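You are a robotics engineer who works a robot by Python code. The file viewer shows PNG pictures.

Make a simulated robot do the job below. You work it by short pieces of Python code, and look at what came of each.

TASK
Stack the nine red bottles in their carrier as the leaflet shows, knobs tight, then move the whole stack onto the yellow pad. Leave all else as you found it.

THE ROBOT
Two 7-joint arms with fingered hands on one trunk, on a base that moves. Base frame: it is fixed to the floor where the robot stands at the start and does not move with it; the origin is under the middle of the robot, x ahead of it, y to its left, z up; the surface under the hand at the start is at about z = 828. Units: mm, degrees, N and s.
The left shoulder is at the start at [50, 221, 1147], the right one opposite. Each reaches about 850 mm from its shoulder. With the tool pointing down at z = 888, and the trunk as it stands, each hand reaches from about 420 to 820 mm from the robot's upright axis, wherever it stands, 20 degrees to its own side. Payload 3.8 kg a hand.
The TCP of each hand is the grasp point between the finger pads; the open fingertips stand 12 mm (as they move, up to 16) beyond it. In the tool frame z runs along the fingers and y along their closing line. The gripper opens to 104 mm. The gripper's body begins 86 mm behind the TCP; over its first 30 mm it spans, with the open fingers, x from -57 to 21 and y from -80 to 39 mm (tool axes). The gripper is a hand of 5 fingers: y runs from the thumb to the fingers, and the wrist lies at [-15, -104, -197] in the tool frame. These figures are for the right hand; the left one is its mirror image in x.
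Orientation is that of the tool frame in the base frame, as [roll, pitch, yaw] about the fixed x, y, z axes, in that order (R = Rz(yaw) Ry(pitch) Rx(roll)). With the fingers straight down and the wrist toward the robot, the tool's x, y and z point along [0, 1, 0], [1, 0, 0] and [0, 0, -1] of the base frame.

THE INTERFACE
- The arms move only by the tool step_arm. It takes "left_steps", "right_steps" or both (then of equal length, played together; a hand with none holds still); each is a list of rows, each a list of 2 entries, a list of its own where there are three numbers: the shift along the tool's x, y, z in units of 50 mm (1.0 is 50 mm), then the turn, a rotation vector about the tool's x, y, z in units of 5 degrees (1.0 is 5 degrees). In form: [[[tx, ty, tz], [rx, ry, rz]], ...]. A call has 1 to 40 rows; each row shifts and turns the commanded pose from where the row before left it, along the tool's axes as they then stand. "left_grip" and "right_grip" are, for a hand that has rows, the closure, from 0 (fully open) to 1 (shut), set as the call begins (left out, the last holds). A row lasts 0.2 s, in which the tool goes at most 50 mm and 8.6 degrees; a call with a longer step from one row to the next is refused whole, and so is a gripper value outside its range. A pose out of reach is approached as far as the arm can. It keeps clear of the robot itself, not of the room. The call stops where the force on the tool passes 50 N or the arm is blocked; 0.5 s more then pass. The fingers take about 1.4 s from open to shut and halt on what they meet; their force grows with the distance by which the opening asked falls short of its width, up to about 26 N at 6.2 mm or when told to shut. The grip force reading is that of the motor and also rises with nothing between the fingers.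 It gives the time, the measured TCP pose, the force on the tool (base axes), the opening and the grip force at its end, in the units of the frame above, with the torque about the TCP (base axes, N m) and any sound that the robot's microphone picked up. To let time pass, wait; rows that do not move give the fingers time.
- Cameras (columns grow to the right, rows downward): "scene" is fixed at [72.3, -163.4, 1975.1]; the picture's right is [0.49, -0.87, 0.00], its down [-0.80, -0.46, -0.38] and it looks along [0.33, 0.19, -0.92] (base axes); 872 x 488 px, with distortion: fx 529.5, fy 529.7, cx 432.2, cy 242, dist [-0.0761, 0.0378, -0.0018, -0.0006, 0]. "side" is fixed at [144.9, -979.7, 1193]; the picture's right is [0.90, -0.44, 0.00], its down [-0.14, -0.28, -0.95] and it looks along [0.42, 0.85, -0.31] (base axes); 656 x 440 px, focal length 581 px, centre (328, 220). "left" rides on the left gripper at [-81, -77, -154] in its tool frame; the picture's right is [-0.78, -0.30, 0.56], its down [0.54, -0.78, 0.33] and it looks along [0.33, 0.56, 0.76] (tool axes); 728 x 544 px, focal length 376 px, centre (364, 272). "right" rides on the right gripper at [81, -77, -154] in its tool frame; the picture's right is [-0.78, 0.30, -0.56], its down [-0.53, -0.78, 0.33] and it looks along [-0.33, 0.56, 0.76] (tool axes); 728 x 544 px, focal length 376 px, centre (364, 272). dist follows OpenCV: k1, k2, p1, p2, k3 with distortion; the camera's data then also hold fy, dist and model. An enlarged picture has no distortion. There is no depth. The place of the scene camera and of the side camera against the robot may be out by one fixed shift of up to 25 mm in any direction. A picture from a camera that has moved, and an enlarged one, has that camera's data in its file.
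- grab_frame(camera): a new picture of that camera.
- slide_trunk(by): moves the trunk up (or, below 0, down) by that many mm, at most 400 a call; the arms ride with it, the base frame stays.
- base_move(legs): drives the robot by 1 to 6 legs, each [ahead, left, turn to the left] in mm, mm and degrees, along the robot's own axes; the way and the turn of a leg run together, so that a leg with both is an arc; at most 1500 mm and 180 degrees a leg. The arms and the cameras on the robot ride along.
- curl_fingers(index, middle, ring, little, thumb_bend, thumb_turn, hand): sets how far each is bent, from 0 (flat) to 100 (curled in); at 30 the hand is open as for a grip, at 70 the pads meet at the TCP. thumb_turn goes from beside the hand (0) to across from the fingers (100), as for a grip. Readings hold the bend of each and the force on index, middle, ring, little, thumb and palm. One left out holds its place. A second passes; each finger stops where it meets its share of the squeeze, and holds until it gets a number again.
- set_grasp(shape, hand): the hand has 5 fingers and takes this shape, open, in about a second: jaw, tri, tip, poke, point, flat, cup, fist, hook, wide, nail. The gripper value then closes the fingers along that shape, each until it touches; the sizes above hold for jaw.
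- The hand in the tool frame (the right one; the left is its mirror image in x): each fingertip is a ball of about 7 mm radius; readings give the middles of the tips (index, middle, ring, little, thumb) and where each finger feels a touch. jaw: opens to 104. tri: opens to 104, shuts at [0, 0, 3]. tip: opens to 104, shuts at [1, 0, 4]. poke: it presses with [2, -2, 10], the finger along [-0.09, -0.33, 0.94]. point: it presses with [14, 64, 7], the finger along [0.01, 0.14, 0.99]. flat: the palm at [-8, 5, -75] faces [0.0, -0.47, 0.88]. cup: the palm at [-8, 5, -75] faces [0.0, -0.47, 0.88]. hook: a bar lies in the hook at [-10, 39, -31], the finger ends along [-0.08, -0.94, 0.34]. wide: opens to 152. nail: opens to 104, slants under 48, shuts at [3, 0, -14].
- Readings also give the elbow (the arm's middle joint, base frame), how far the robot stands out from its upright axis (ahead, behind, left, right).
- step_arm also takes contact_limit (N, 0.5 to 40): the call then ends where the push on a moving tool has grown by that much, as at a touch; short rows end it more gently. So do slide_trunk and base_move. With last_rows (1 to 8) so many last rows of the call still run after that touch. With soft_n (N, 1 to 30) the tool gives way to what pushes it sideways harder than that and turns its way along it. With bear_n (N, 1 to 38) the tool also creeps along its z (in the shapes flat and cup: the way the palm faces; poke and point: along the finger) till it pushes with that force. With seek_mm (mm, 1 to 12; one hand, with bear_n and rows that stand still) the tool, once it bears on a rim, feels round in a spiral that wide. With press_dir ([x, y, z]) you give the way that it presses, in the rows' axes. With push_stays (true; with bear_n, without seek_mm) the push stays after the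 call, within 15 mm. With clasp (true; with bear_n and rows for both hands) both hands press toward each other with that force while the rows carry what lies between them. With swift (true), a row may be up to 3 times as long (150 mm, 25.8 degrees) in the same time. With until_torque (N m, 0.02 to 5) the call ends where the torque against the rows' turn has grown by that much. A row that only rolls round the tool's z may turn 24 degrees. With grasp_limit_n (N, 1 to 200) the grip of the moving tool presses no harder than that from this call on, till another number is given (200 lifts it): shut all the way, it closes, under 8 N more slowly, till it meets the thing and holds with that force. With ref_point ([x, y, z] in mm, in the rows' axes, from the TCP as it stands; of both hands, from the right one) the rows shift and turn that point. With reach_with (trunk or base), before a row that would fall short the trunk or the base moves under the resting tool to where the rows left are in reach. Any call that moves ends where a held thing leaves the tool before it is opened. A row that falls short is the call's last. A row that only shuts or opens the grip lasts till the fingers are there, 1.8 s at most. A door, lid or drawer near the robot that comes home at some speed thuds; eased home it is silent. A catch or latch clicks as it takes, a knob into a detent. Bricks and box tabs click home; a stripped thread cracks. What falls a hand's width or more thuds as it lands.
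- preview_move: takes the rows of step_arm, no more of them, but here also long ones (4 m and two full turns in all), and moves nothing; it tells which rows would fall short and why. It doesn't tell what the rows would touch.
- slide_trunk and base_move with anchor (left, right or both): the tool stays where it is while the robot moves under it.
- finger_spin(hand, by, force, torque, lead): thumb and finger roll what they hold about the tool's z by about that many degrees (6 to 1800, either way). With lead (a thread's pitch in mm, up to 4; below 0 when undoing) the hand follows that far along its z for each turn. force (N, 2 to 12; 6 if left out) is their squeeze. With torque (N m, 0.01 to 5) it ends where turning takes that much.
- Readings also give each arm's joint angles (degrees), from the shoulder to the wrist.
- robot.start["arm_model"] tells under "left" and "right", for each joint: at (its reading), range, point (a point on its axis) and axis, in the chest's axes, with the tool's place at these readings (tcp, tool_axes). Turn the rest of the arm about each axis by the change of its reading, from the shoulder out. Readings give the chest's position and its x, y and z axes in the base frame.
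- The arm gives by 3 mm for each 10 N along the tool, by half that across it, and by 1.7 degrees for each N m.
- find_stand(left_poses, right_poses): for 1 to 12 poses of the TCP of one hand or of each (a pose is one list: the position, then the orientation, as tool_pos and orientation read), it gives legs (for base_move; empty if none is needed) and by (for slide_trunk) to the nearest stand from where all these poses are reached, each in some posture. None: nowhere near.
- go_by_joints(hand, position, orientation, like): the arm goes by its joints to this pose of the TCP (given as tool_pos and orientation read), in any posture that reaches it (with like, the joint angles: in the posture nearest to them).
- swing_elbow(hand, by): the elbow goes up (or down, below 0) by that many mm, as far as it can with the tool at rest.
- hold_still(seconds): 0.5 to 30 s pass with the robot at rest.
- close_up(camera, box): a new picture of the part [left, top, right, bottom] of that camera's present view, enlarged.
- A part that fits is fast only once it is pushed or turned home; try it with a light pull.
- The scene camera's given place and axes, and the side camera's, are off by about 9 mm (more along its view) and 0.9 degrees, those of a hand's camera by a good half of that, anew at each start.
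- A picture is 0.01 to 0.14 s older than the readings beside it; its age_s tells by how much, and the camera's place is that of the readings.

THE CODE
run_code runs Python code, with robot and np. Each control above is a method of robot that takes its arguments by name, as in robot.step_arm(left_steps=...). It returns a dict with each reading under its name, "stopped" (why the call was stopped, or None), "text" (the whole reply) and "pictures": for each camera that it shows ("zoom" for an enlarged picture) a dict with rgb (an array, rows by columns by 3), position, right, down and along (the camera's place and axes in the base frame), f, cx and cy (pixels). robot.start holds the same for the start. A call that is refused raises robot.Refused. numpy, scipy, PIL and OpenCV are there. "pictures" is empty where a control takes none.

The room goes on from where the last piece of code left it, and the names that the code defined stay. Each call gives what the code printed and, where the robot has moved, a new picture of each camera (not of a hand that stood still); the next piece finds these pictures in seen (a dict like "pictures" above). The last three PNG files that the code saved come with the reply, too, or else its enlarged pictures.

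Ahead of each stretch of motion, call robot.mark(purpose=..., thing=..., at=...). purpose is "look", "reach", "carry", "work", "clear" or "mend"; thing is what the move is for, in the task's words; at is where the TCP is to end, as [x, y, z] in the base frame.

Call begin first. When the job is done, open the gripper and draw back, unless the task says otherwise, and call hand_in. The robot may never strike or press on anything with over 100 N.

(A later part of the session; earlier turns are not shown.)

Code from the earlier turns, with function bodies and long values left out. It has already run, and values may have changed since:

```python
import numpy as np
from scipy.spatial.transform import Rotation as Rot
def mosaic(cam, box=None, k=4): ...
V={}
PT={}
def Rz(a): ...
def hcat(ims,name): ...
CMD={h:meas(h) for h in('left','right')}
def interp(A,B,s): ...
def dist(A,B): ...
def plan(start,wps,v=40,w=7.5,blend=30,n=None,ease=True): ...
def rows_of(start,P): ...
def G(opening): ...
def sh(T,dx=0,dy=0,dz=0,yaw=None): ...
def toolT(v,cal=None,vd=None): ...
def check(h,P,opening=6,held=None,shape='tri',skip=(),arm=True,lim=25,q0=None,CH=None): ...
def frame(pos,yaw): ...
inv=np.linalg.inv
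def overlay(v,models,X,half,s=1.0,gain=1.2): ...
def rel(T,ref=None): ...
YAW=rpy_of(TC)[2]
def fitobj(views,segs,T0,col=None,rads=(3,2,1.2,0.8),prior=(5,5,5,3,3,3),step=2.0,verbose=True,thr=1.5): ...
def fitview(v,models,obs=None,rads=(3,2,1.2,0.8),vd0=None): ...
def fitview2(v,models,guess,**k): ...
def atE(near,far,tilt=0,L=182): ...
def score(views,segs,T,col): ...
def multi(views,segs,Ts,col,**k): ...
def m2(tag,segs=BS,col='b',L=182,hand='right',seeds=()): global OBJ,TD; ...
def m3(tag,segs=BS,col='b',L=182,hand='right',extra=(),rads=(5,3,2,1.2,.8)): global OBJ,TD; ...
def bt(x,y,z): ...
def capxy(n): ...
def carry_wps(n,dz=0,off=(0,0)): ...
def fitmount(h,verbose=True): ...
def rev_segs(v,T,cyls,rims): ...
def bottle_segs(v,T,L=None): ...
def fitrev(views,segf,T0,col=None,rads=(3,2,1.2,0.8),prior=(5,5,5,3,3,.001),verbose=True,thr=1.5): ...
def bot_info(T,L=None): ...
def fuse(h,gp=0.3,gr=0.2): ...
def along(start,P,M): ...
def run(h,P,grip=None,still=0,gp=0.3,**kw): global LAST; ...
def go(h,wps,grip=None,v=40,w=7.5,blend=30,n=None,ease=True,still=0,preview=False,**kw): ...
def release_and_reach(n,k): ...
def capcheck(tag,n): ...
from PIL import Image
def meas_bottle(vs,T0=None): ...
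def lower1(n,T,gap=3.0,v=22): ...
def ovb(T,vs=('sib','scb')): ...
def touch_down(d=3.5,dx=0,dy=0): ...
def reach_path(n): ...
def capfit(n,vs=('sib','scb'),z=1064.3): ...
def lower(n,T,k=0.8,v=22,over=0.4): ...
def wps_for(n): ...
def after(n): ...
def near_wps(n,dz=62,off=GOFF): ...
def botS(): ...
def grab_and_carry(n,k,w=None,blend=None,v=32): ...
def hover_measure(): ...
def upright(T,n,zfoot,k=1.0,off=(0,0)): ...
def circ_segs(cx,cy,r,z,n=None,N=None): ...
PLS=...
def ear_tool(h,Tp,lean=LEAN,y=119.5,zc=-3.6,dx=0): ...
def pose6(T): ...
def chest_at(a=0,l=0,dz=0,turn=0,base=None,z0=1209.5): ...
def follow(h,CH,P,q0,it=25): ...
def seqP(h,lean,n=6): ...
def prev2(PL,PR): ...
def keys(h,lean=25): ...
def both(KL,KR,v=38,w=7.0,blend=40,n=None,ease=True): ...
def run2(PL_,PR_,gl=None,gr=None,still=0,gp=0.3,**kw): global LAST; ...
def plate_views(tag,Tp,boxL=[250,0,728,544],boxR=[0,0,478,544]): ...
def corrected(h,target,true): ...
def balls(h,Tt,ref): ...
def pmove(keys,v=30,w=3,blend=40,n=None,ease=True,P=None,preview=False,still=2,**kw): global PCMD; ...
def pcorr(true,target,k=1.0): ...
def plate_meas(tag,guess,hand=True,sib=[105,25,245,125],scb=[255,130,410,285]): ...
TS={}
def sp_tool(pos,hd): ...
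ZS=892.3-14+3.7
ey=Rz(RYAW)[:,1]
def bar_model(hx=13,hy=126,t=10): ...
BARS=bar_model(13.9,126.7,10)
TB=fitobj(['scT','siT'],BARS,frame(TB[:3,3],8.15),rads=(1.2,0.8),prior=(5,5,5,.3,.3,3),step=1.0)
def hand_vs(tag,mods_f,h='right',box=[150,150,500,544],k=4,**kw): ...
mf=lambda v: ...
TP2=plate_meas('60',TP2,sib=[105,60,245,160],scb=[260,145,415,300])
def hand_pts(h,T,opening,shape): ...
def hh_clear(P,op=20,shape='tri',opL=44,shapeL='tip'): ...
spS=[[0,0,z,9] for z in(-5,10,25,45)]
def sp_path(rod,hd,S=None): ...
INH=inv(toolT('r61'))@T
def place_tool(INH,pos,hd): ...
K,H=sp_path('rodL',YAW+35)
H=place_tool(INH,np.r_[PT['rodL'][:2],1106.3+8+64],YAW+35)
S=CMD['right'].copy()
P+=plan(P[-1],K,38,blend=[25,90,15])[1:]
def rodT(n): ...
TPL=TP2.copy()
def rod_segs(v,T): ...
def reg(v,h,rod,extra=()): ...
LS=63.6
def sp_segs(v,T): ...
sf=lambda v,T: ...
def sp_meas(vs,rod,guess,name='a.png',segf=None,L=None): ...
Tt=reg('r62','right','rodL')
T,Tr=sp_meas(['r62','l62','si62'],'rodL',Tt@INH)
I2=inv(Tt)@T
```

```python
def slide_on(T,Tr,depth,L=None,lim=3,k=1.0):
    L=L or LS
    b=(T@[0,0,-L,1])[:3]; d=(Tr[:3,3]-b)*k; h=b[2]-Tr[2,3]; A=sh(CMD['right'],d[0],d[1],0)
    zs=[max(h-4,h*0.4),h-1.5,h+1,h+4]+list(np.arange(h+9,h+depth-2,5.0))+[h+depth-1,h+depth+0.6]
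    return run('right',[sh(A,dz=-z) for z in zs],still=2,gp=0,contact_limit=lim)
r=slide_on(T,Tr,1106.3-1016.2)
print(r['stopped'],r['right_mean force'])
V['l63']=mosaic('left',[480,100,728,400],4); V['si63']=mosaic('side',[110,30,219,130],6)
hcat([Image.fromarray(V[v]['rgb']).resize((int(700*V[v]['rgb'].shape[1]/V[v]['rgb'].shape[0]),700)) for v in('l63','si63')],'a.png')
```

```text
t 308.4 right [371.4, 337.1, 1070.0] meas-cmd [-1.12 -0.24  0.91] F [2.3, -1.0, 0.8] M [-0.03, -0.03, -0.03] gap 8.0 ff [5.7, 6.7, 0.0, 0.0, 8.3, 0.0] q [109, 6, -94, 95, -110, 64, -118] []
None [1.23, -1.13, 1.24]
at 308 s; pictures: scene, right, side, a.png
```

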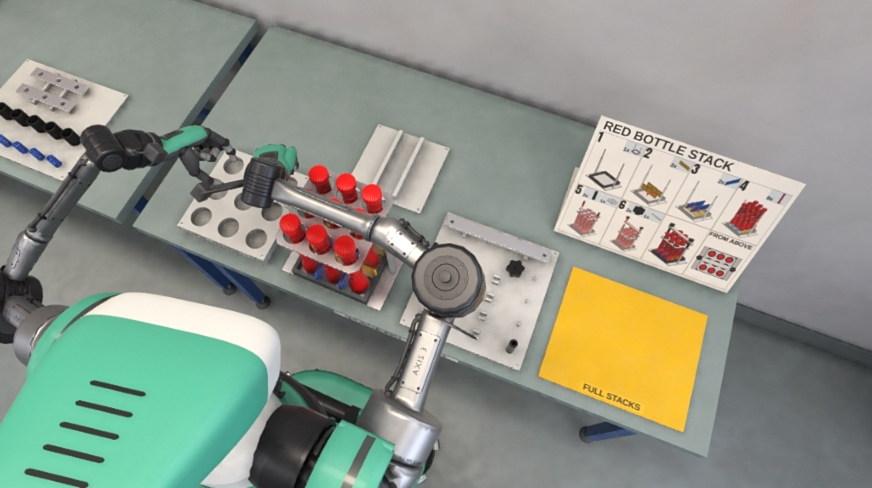

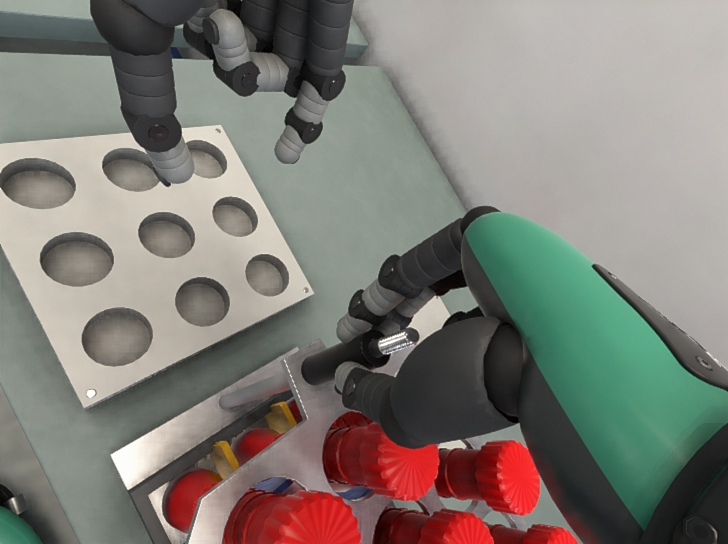

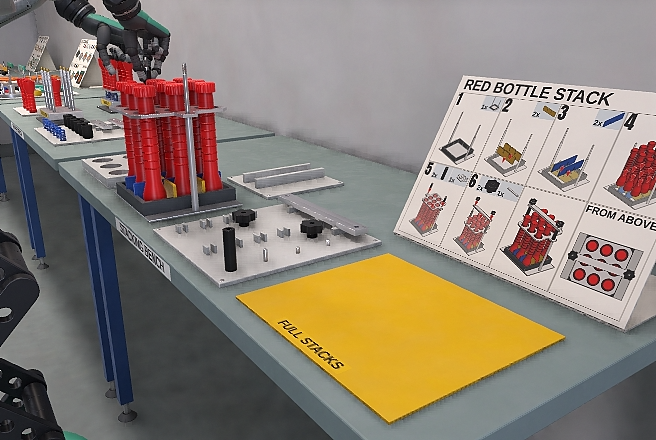

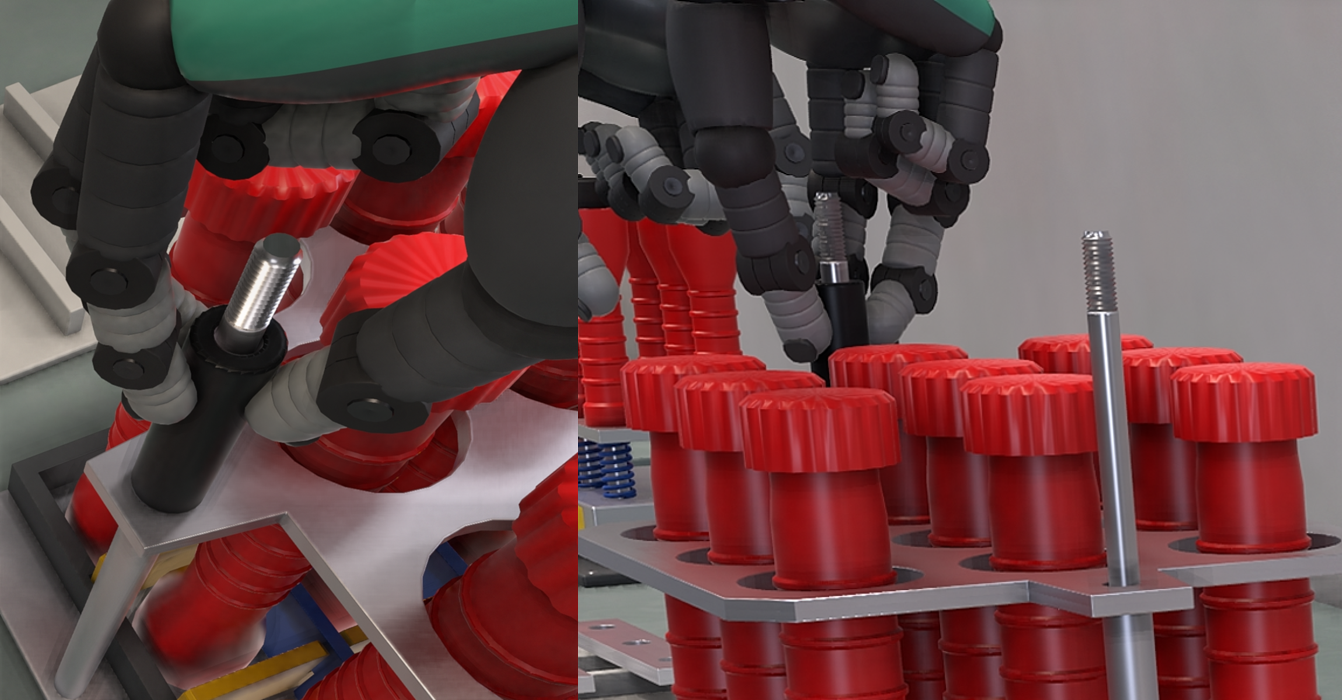

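```python
V['scT2']=mosaic('scene',[395,205,560,370],6); V['siT2']=mosaic('side',[150,185,385,290],6)
T1=fitrev(['scT2','siT2'],sp_segs,TS['sp1'],None,rads=(2,1.2,0.8),prior=(5,5,3,.2,.2,.001)); print(T1[:3,3]); TS={'sp1':T1}
HS=YAW+15
GS=sp_tool(np.r_[T1[:2,3],ZS]+Rz(HS)@[0.6,0,0],HS)
S=CMD['right'].copy()
K=[sh(S,dz=1140-S[2,3]),sp_tool(np.r_[PT['rodR'][:2]+Rz(YAW)[:2,:2]@[0,-60],1140],YAW+25),sh(GS,dz=95),sh(GS,dz=30)]
P=[sh(S,dz=10)]; P+=plan(P[0],K,42,blend=[22,80,35])[1:]
print(max(dist(a,b)[0] for a,b in zip(P[:-1],P[1:])),robot.preview_move(right_steps=rows_of(S,P+[GS]))['text'].split('\n')[0])
for T_ in P: print(np.round(rel(T_)[:3]),end=' ')
check('right',[S]+P+[GS],30,lim=25); print(hh_clear(P))
```

```text
fit ['scT2 n=108 med=0.27', 'siT2 n=116 med=0.07'] d [-0.05 -0.02 -0.38  0.01 -0.02 -0.  ]
[ 374.   -201.19  892.21]
49.926897709661134 every row is in reach
[  0. 115. 226.] [  0. 113. 276.] [  0.  77. 287.] [  0.  37. 287.] [  0.  -3. 287.] [  0. -43. 287.] [  0. -83. 287.] [  -0. -123.  285.] [  -3. -162.  278.] [  -8. -200.  265.] [ -16. -235.  246.] [ -25. -267.  225.] [ -33. -300.  203.] [ -42. -332.  181.] [ -51. -365.  160.] [ -60. -398.  138.] [ -65. -418.  105.] [ -66. -419.   73.] [ -66. -419.   59.]   check right rows 21 joint margin 6 q_end [  67.  103.  -92.  129. -124.   28. -151.] [((8.5, 1.0), ('thumb', 'rodLup')), ((11.8, 1.3), ('fingers', 'rodLup')), ((12.0, 0.0), ('curled', 'rodLup')), ((20.7, 8.3), ('fingers', 'rodRup')), ((20.9, 0.0), ('thumb', 'cML'))]
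30
at 308 s; pictures: scene, side, 1880_zoom.png, 1881_zoom.png, 1882_zoom.png
```

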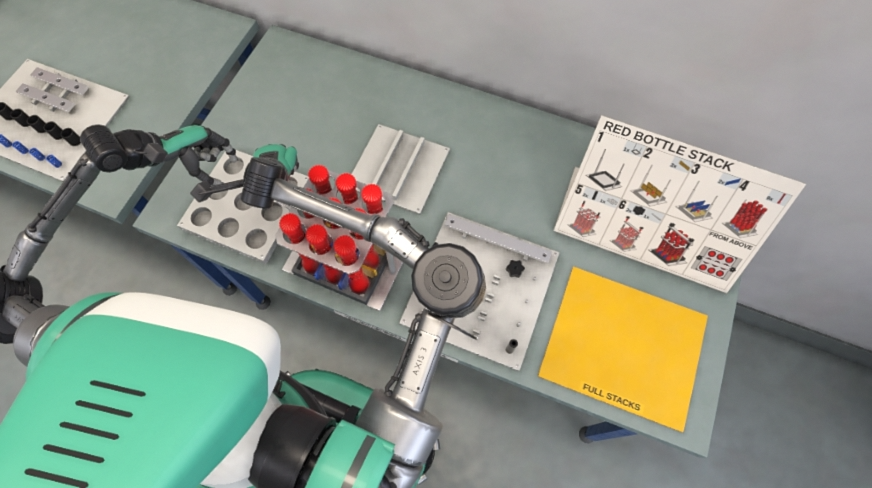

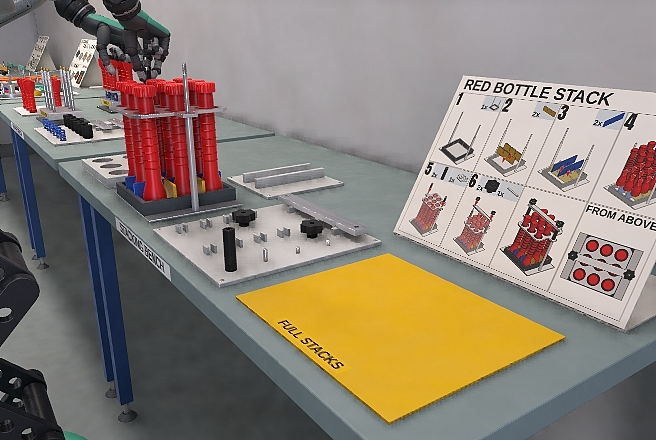

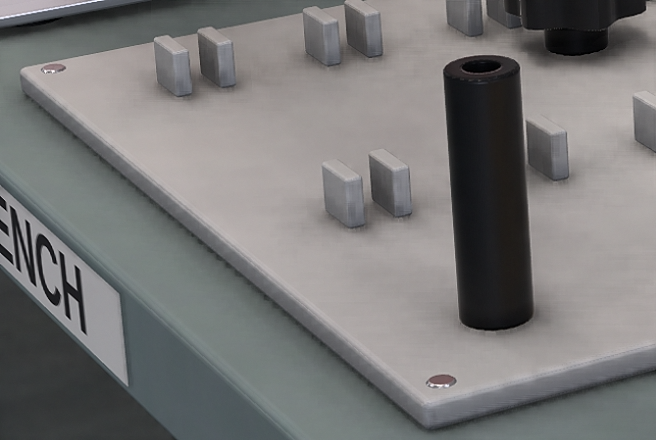

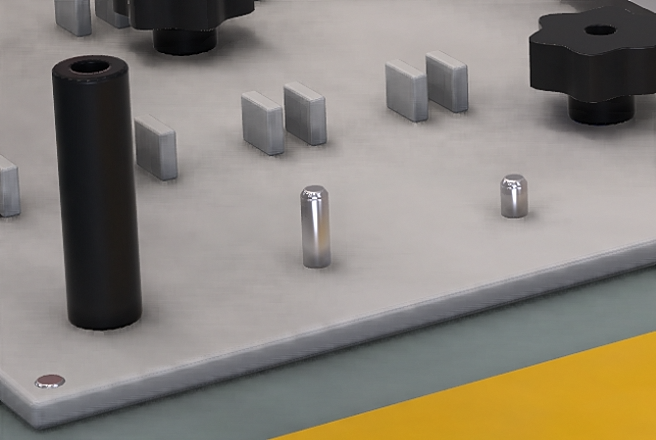

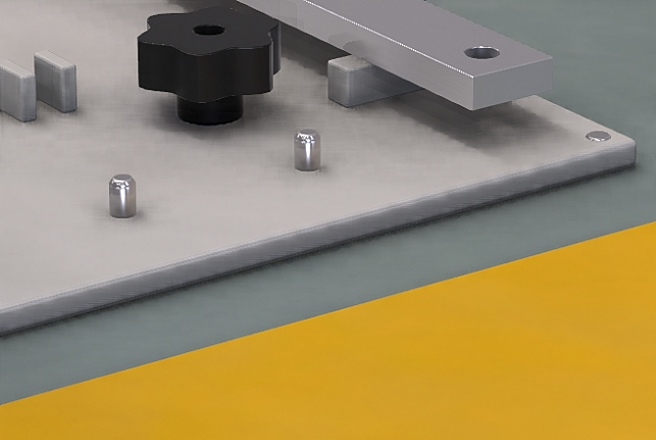

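```python
K=[sh(S,dz=1142-S[2,3]),sp_tool(np.r_[PT['rodR'][:2]+Rz(YAW)[:2,:2]@[35,-70],1142],YAW+25),sh(GS,dx=12,dz=95),sh(GS,dz=30)]
P=[sh(S,dz=10),sh(S,dz=36)]; P+=plan(P[-1],K,42,blend=[18,80,35],ease=False); P=P[:-1]+[sh(GS,dz=40),sh(GS,dz=30)]
print(max(dist(a,b)[0] for a,b in zip(P[:-1],P[1:])),robot.preview_move(right_steps=rows_of(S,P+[GS]))['text'].split('\n')[0])
check('right',[S]+P+[GS],30,lim=25)
robot.mark(purpose="clear",thing="first spacer",at=list(K[0][:3,3]))
go('right',[],grip=G(30),still=1)
robot.mark(purpose="reach",thing="second spacer",at=list(GS[:3,3]))
r=run('right',P,still=2)
mf=lambda v:[(BARS,TB)]+[(sf(v,TS[n])*3,TS[n]) for n in TS]
Tt=hand_vs('64',mf,box=[100,60,540,480],k=3,rads=(4,3,2,1.2,0.8))
F=frame(TS['sp1'][:3,3],HS); print('true',rel(Tt,F),'cmd',rel(CMD['right'],F))
overlay('r64',mf('r64'),TS['sp1'][:3,3],(330,330),s=1.0).save('a.png')
```

```text
40.35442540122063 every row is in reach
  check right rows 22 joint margin 10 q_end [  67.  103.  -92.  129. -124.   28. -151.] [((8.5, 2.0), ('thumb', 'rodLup')), ((12.0, 0.0), ('curled', 'rodLup')), ((12.1, 2.0), ('fingers', 'rodLup')), ((20.9, 0.0), ('thumb', 'cML')), ((24.0, 8.3), ('thumb', 'rodRup'))]
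 t 309.9 right [370.3, 336.6, 1069.8] meas-cmd [-2.22 -0.74  0.71] F [-0.7, 0.3, -0.6] M [0.04, 0.03, 0.0] gap 29.8 ff [0.0, 0.0, 0.0, 0.0, 0.0, 0.0] q [109, 6, -94, 95, -110, 64, -118] []
 t 314.5 right [372.4, -202.8, 913.3] meas-cmd [-2.16 -1.84  1.3 ] F [-0.1, 0.0, 0.3] M [0.0, -0.01, 0.0] gap 29.8 ff [0.1, 0.0, 0.0, 0.0, 0.1, 0.0] q [94, 108, -109, 132, -115, 37, -162] []
  view r64 vd [-1.45  1.5   0.26  0.04 -0.09 -0.12] n 632 med 0.10
  view r64 vd [-1.45  1.5   0.26  0.04 -0.09 -0.12] n 632 med 0.10
true [ -2.91   1.26  21.15 177.9    0.05  90.06] cmd [ -0.21  -0.27  20.18 177.98   0.02  90.04]
at 315 s; pictures: scene, right, side, a.png
```

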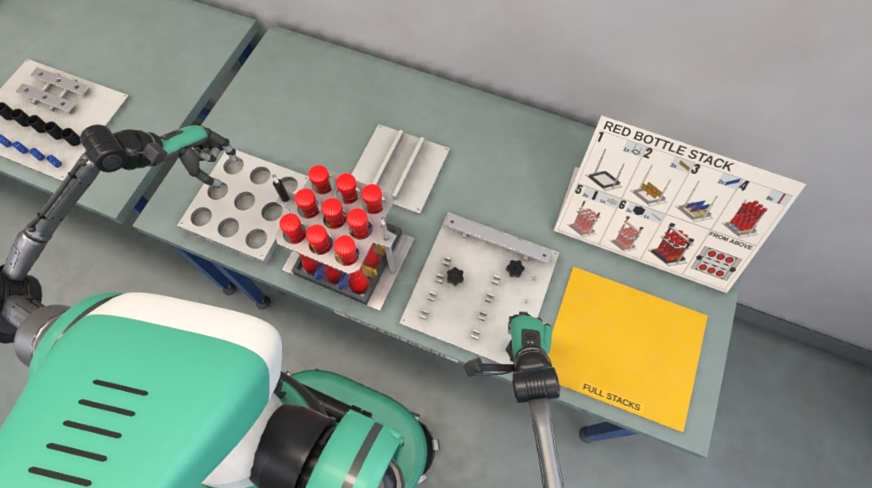

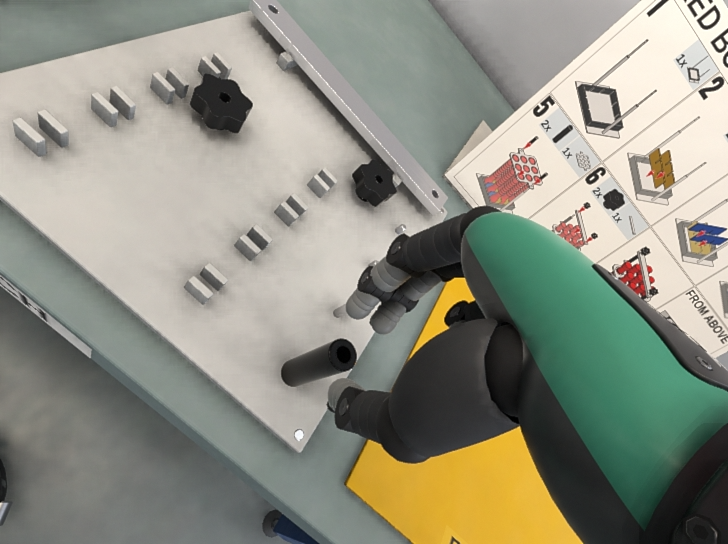

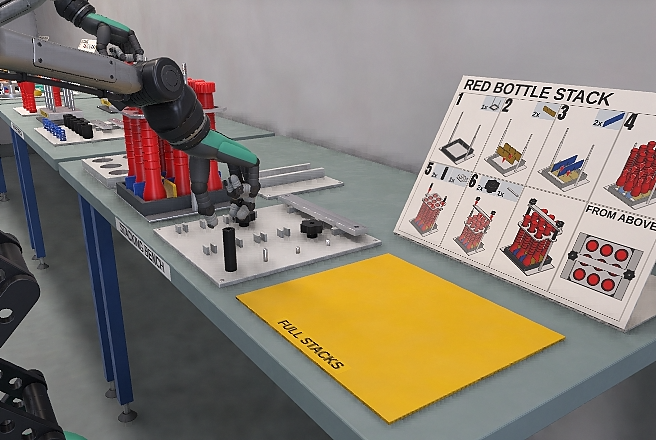

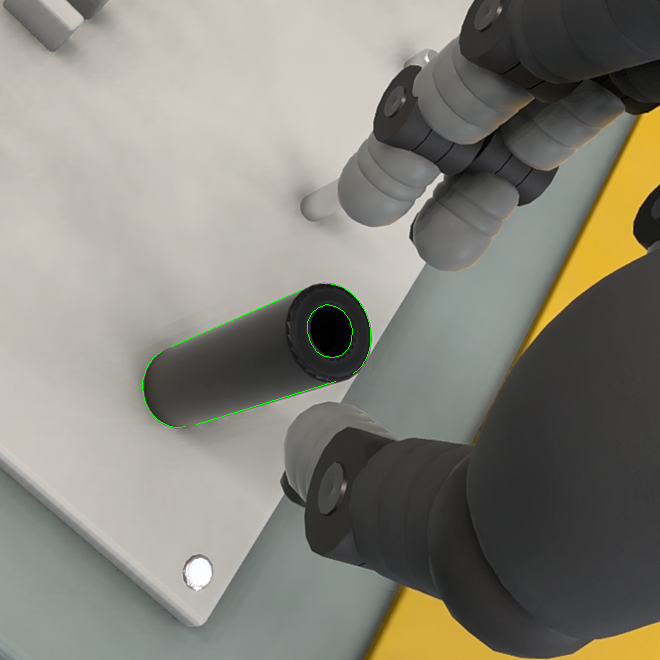

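```python
A=corrected('right',sh(GS,*(Rz(HS)@[0,0.4,0])),Tt)
r=run('right',[sh(A,dz=z) for z in(25,15,6,1,0)],still=1,gp=0)
Tt=hand_vs('65',mf,box=[100,60,540,480],k=3); e=rel(Tt,F); print('true',e)
if np.abs(e[:2]-[0.6,0.4]).max()<1.5:
    go('right',[],grip=1,still=5,grasp_limit_n=9)
    V['r66']=mosaic('right',[260,280,440,440],5); V['si66']=mosaic('side',[180,195,289,280],6)
    V['r66']['vd']=V['r65']['vd'].copy(); V['r66']['vd'][:3]+=np.array(V['r65']['position'])-V['r66']['position']
    T=fitrev(['r66','si66'],sf,TS['sp1'],None,rads=(2,1.2,0.8),prior=(5,5,1,4,4,.001))
    INH=inv(toolT('r66'))@T; print('moved',rel(T,TS['sp1']),'in hand top',INH[:3,3],'bottom',(INH@[0,0,-64,1])[:3])
    hcat([overlay('r66',[(sf('r66',T),T)],(T@[0,0,-20,1])[:3],(330,330),s=0.8),overlay('si66',[(sf('si66',T),T)],(T@[0,0,-20,1])[:3],(200,200),s=1.3)],'a.png')
```

```text
t 315.8 right [375.8, -201.1, 882.0] meas-cmd [-1.64 -0.09  0.96] F [-0.9, 0.4, 0.4] M [0.01, 0.0, -0.02] gap 29.8 ff [0.0, 0.0, 0.1, 0.1, 0.0, 0.1] q [92, 104, -113, 129, -121, 32, -157] []
  view r65 vd [-0.86  1.13  0.25  0.01 -0.1  -0.12] n 588 med 0.06
  view r65 vd [-0.86  1.12  0.24  0.02 -0.1  -0.12] n 587 med 0.06
true [  0.67   1.24 -10.49 177.95   0.02  90.05]
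 t 318.0 right [376.0, -201.2, 882.2] meas-cmd [-1.44 -0.19  1.16] F [0.6, -0.7, 0.6] M [0.03, 0.01, -0.01] gap 9.4 ff [4.7, 5.0, 0.0, 0.0, 8.4, 0.1] q [92, 104, -113, 129, -121, 32, -157] []
  fit ['r66 n=114 med=0.09', 'si66 n=109 med=0.07'] d [ 1.36 -0.04  0.78  0.34  0.36  0.  ]
moved [ 1.34 -0.21  0.78  0.38  0.31  0.  ] in hand top [ -1.71   0.97 -11.18] bottom [-1.11 -1.51 52.77]
at 318 s; pictures: scene, right, side, a.png
```

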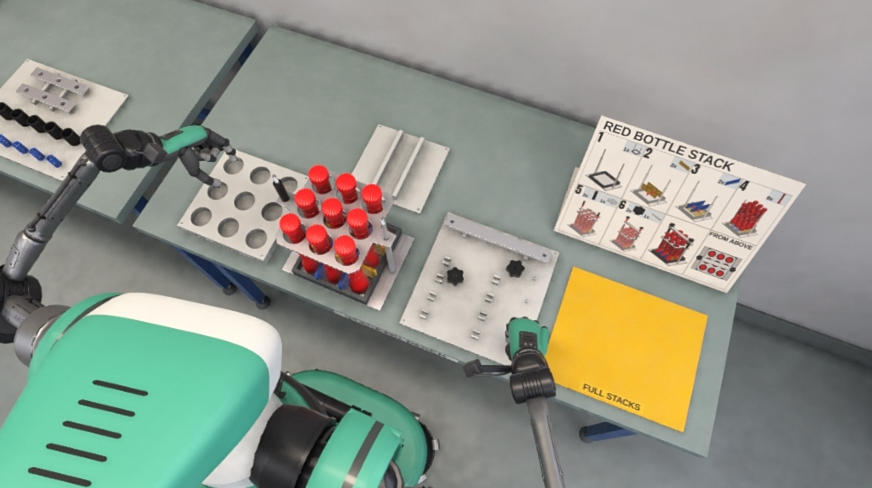

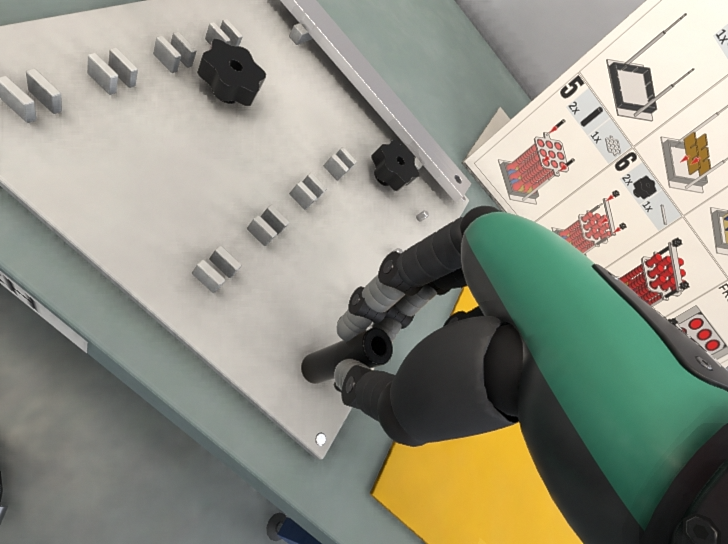

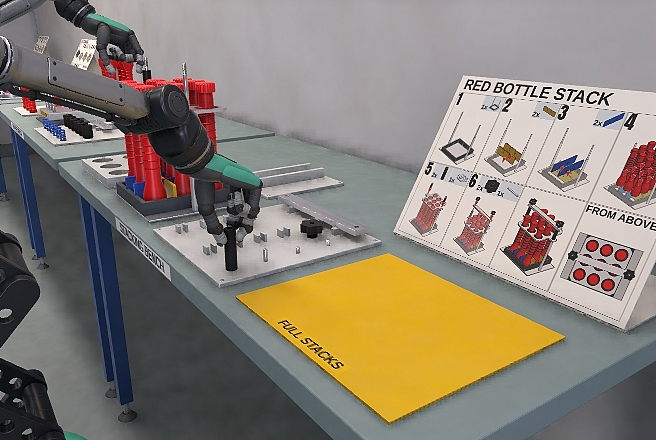

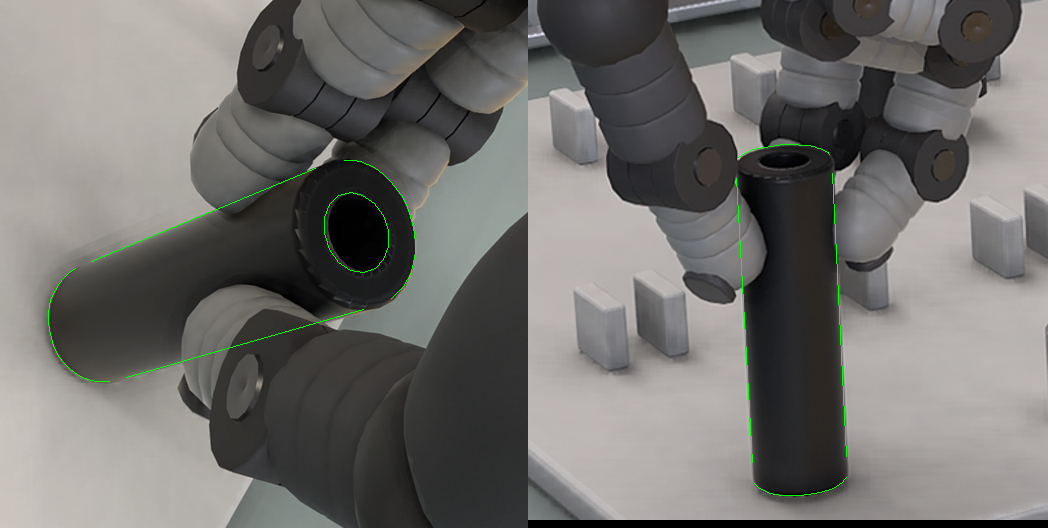

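```python
H=place_tool(INH,np.r_[PT['rodR'][:2],1106.3+8+LS],YAW+32)
S=CMD['right'].copy(); ex=Rz(YAW)[:,0]
K=[sh(S,dz=55),sh(interp(S,H,0.45),*(ex*45+[0,0,60])),sh(H,*(-ey*45+ex*8+[0,0,26])),sh(H,dz=18),H]
P=[sh(S,dz=5),sh(S,dz=18),sh(S,dz=38)]; P+=plan(P[-1],K,36,blend=[15,80,40,14])[1:]
print(max(dist(a,b)[0] for a,b in zip(P[:-1],P[1:])),robot.preview_move(right_steps=rows_of(S,P+[sh(H,dz=-99)]))['text'].split('\n')[0])
for T_ in P: print(np.round(rel(T_)[:3]),end=' ')
check('right',[S]+P,18,held=spS,lim=25); check('right',[H,sh(H,dz=-99)],30,lim=25,arm=False)
```

```text
39.55702400155859 every row is in reach
[ -63. -420.   33.] [ -63. -420.   46.] [ -63. -420.   66.] [ -53. -402.  100.] [ -42. -378.  121.] [ -30. -355.  143.] [ -18. -332.  164.] [  -8. -309.  186.] [   1. -285.  209.] [   7. -262.  232.] [  10. -238.  255.] [  11. -214.  279.] [  12. -191.  304.] [  12. -166.  326.] [   6. -135.  336.] [  -1. -113.  325.] [  -1. -112.  313.]   check right rows 18 joint margin 10 q_end [ 106.   46.  -75.  119.  -98.   78. -136.] [((6.2, 17.0), ('held', 'rodRup'))]
  check right rows 2 joint margin 99 q_end [  92.  104. -113.  129. -121.   32. -157.] [((10.0, 1.0), ('thumb', 'rodRup')), ((10.7, 1.0), ('fingers', 'rodRup')), ((11.7, 1.0), ('curled', 'rodRup')), ((12.2, 1.0), ('fingers', 'cMR')), ((22.4, 1.0), ('fingers', 'cFR')), ((24.5, 1.0), ('palm', 'rodRup'))]
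at 318 s; pictures: scene, side
```

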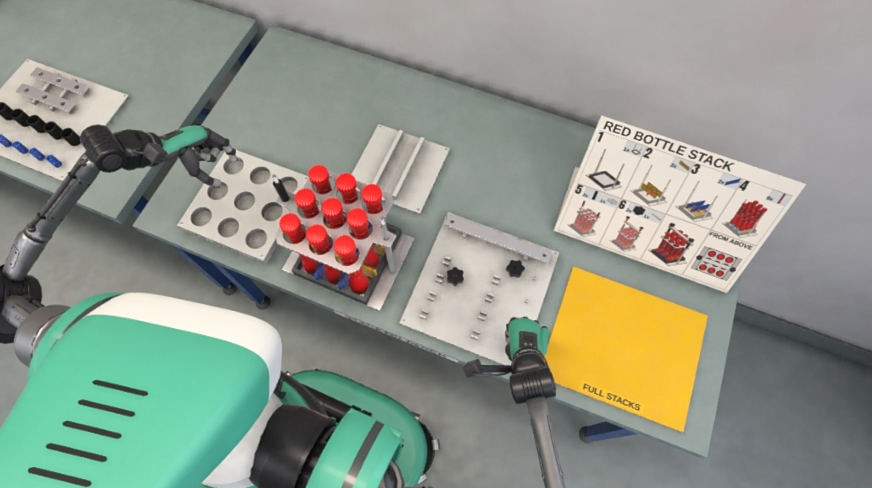

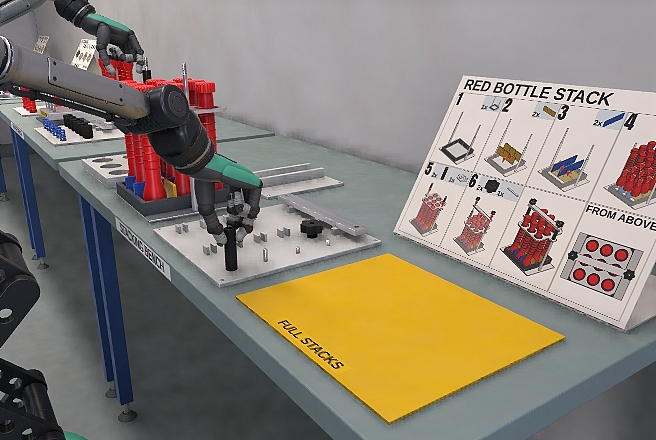

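```python
robot.mark(purpose="carry",thing="second spacer",at=list(sh(H,dz=-98)[:3,3]))
r=run('right',P,still=3)
V['r67']=mosaic('right',[60,200,440,544],4); V['si67']=mosaic('side',[135,10,244,105],6); V['sc67']=mosaic('scene',[320,160,465,260],6)
Tt=reg('r67','right','rodR')
T,Tr=sp_meas(['r67','si67'],'rodR',Tt@INH)
Image.fromarray(V['sc67']['rgb']).save('b.png')
```

```text
t 322.3 right [398.3, 112.9, 1168.1] meas-cmd [-1.63  1.1   1.43] F [0.4, -0.1, 0.5] M [-0.01, 0.0, -0.01] gap 8.8 ff [4.8, 5.2, 0.0, 0.1, 8.1, 0.0] q [119, 47, -88, 119, -93, 71, -135] []
  view r67 vd [ 0.67 -0.59 -0.86  0.2   0.   -0.14] n 836 med 0.15
  view r67 vd [ 0.66 -0.6  -0.85  0.2   0.   -0.14] n 837 med 0.15
  fit ['r67 n=116 med=0.21', 'si67 n=104 med=0.16'] d [-0.39 -0.03  0.05  0.28  1.17 -0.  ]
rod d [-0.47  0.16 -0.  ] top [-1.64  0.1  71.77] bottom [-2.91  0.65  8.19]
at 322 s; pictures: scene, right, side, a.png, b.png
```

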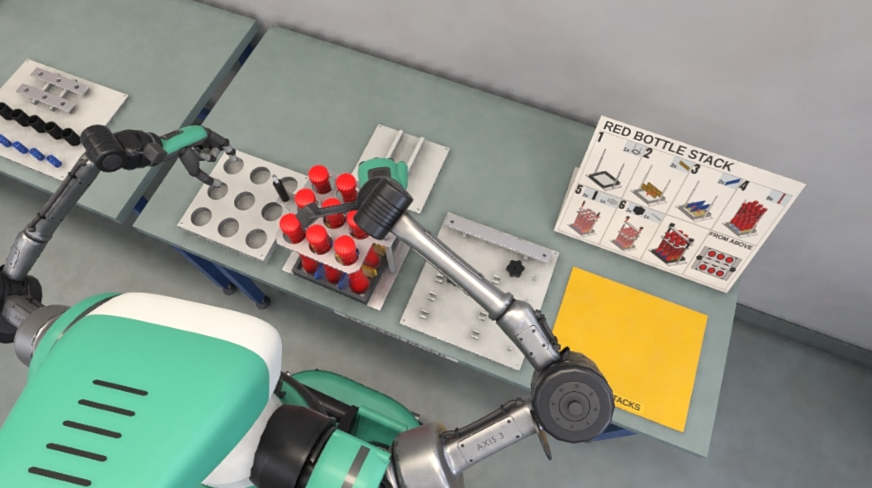

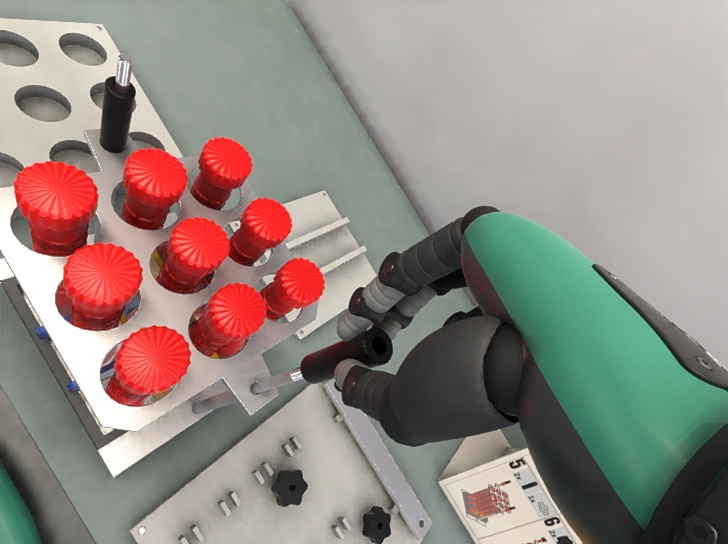

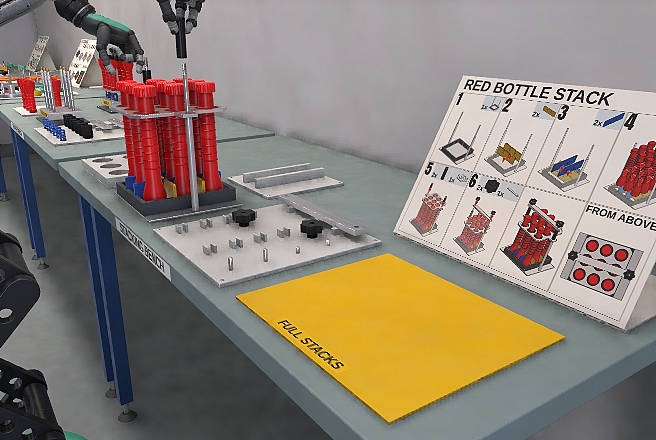

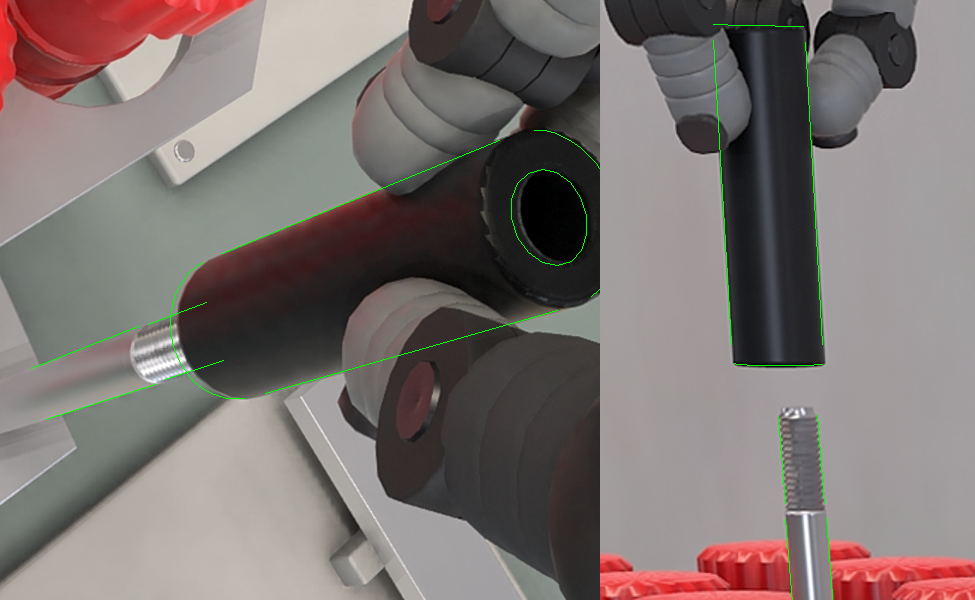

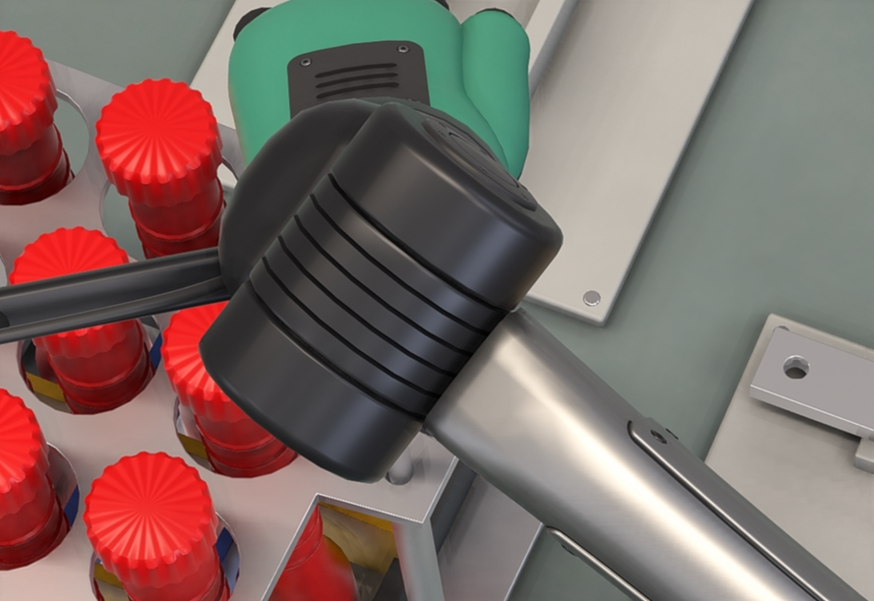

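```python
def align(T,Tr,L,gap,k=1.0):
    a=T[:3,2]; R=Rot.from_rotvec(np.cross(a,[0,0,1])*k).as_matrix(); Tn=T.copy(); Tn[:3,:3]=R@T[:3,:3]
    b=(Tn@[0,0,-L,1])[:3]; Tn[:3,3]+=Tr[:3,3]+[0,0,gap]-b
    return Tn@inv(T)@CMD['right'],Tn
A,Tn=align(T,Tr,LS,2.2,0.9)
r=run('right',[sh(A,dz=2.5),A],still=2,gp=0)
V['r68']=mosaic('right',[60,200,440,544],4); V['si68']=mosaic('side',[135,10,244,105],6)
Tt=reg('r68','right','rodR')
T,Tr=sp_meas(['r68','si68'],'rodR',Tn)
```

```text
t 323.4 right [401.6, 111.2, 1161.9] meas-cmd [ 0.18 -0.94  0.77] F [-0.7, -0.3, -0.2] M [-0.01, 0.0, -0.03] gap 8.3 ff [4.9, 5.1, 0.0, 0.1, 8.2, 0.0] q [118, 47, -88, 120, -95, 70, -135] []
  view r68 vd [ 0.88 -1.36  0.12  0.2  -0.05 -0.04] n 795 med 0.14
  view r68 vd [ 0.88 -1.33  0.13  0.2  -0.05 -0.04] n 801 med 0.15
  fit ['r68 n=117 med=0.26', 'si68 n=106 med=0.14'] d [ 0.85 -0.09 -0.06 -1.42 -0.71 -0.  ]
rod d [-0.47  0.16 -0.  ] top [ 0.96 -0.26 65.74] bottom [ 1.41 -1.87  2.17]
at 323 s; pictures: scene, right, side, a.png
```

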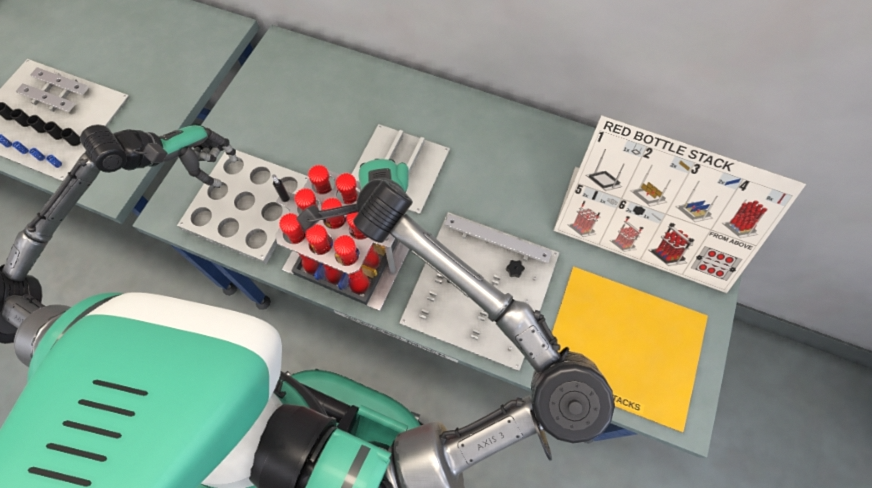

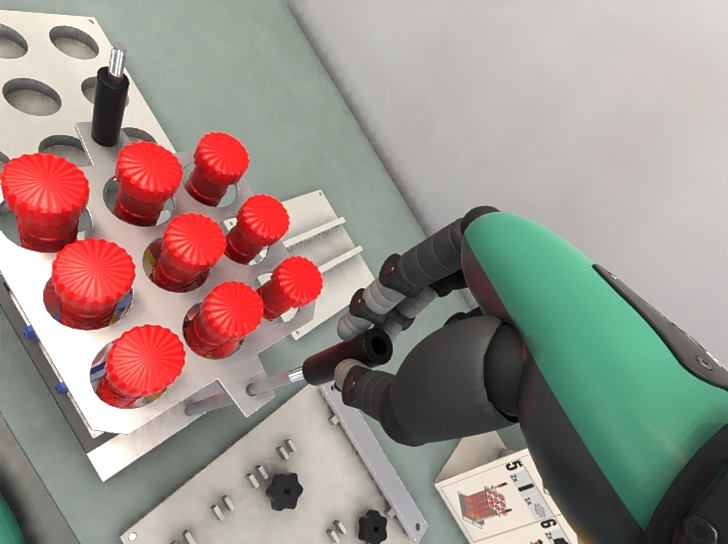

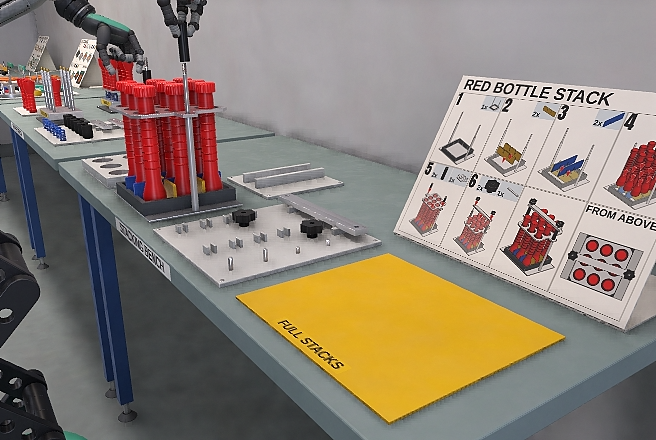

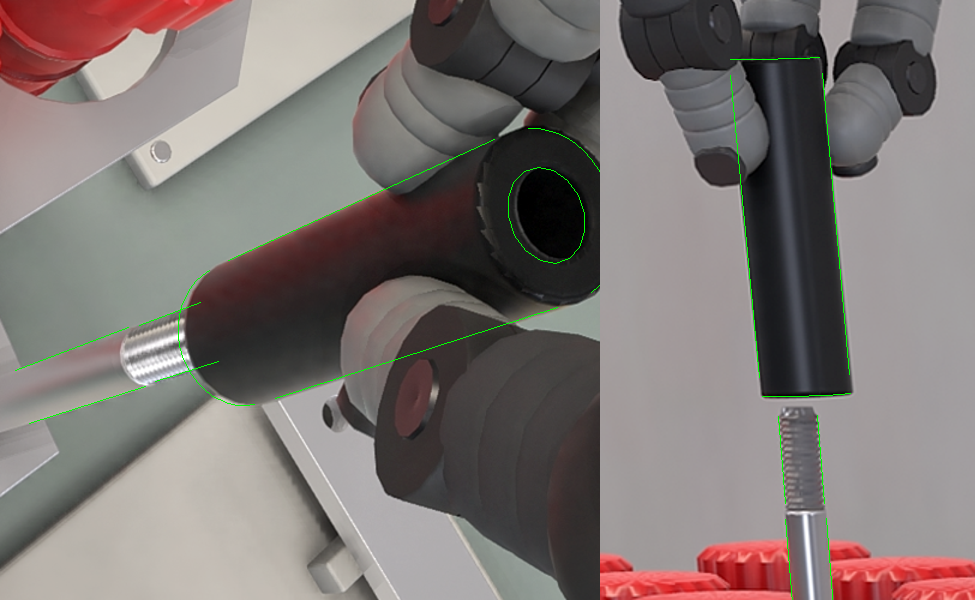

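```python
b=(T@[0,0,-LS,1])[:3]; d=(Tr[:3,3]-b)*0.8
r=run('right',[sh(CMD['right'],d[0],d[1],-0.8)],still=2,gp=0)
V['r69']=mosaic('right',[60,200,440,544],4); V['si69']=mosaic('side',[135,10,244,105],6)
Tt=reg('r69','right','rodR')
T,Tr=sp_meas(['r69','si69'],'rodR',sh(T,d[0],d[1],-0.8))
```

```text
t 324.0 right [399.3, 113.1, 1159.6] meas-cmd [-0.65 -0.2  -0.73] F [0.5, 0.3, 0.5] M [0.03, 0.01, -0.01] gap 8.3 ff [4.9, 5.2, 0.0, 0.0, 8.3, 0.1] q [118, 47, -88, 120, -95, 70, -134] []
  view r69 vd [ 1.23 -0.93  0.02  0.19 -0.05  0.01] n 802 med 0.15
  view r69 vd [ 1.23 -0.93  0.02  0.19 -0.05  0.01] n 800 med 0.15
  fit ['r69 n=118 med=0.19', 'si69 n=107 med=0.17'] d [-0.11  0.26  0.06 -0.03  0.   -0.  ]
rod d [-0.47  0.16 -0.  ] top [-0.43  1.36 65.01] bottom [ 0.02 -0.28  1.43]
at 324 s; pictures: scene, side, a.png
```

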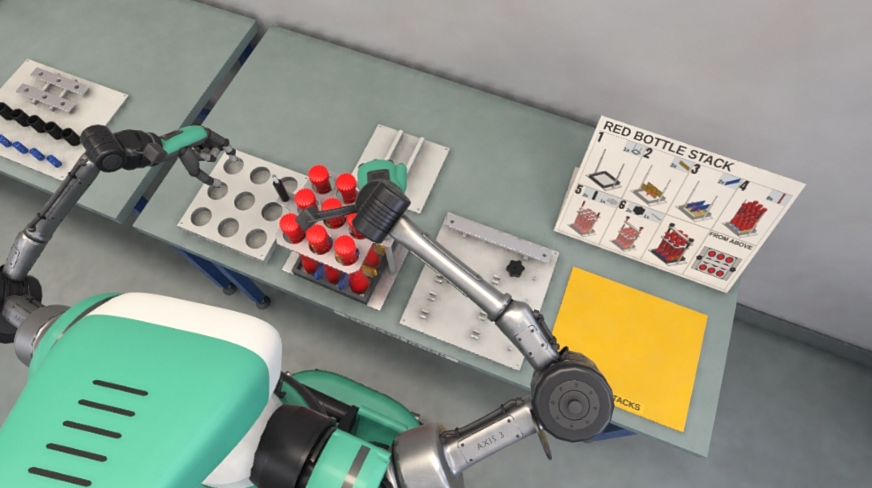

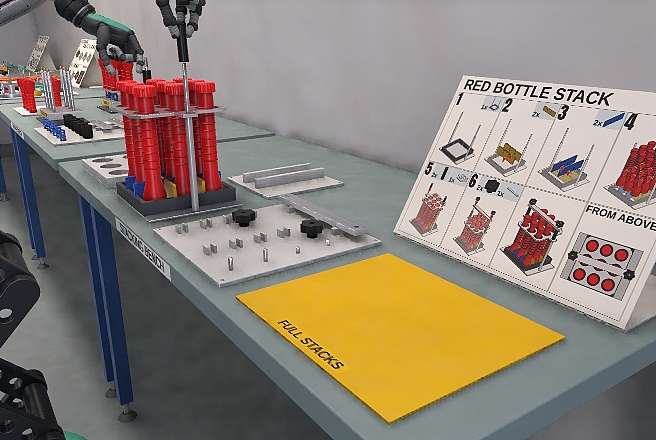

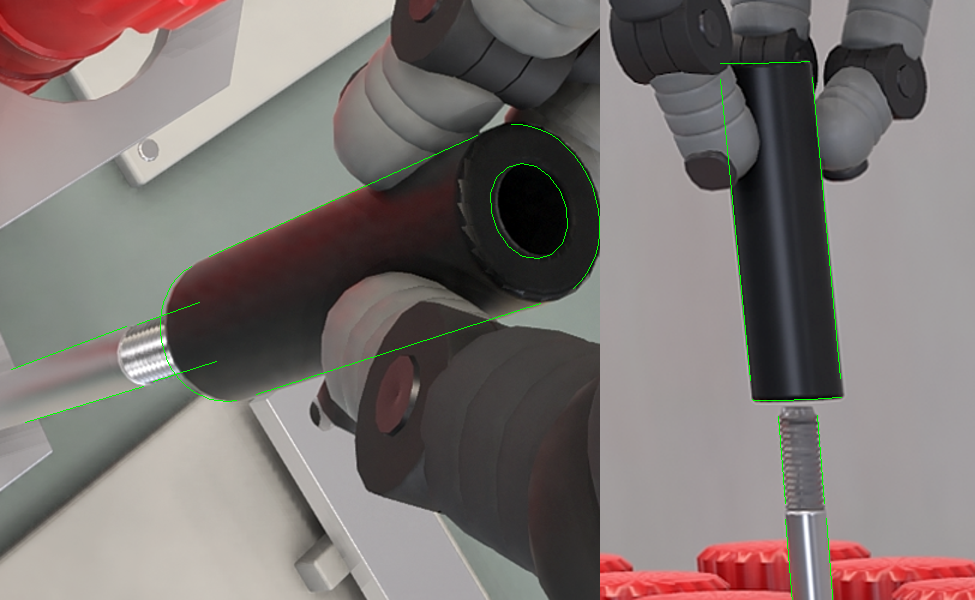

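```python
h=1.43; depth=90.1; A=CMD['right'].copy(); e=Rz(YAW)@np.array([0.35,-1.0,0])
zs=[h+0.5,h+4]+list(np.arange(h+9,h+depth-2,5.0))+[h+depth-1,h+depth+0.6]
r=run('right',[sh(A,*(e*np.clip((z-5)/40,0,1)+[0,0,-z])) for z in zs],still=2,gp=0,contact_limit=3)
print(r['stopped'],r['right_mean force'])
V['si70']=mosaic('side',[125,40,234,135],6); Image.fromarray(V['si70']['rgb']).resize((981,855)).save('a.png')
V['scT2']=mosaic('scene',[395,205,560,370],6); V['siT2']=mosaic('side',[150,185,385,290],6)
T_=fitobj(['scT2','siT2'],BARS,TB,rads=(2,1.2,0.8),prior=(5,5,5,.3,.3,3),step=1.0); print('bar',rel(T_,TB))
```

```text
t 326.0 right [398.1, 113.0, 1138.2] meas-cmd [-2.1   0.07  0.05] F [0.1, -0.3, 1.4] M [0.01, 0.0, -0.02] gap 8.5 ff [5.0, 5.6, 0.0, 0.0, 8.7, 0.0] q [116, 48, -90, 122, -98, 68, -133] ["stopped in row 7 (right hand): the force on the tool changed by as much as was asked; the commanded pose now lies on the row's line, as far along as the tool got"]
Traceback (most recent call last):
  File "code164", line 4, in <module>
    print(r['stopped'],r['right_mean force'])
                       ~^^^^^^^^^^^^^^^^^^^^
KeyError: 'right_mean force'
at 326 s; pictures: scene, right, side
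```

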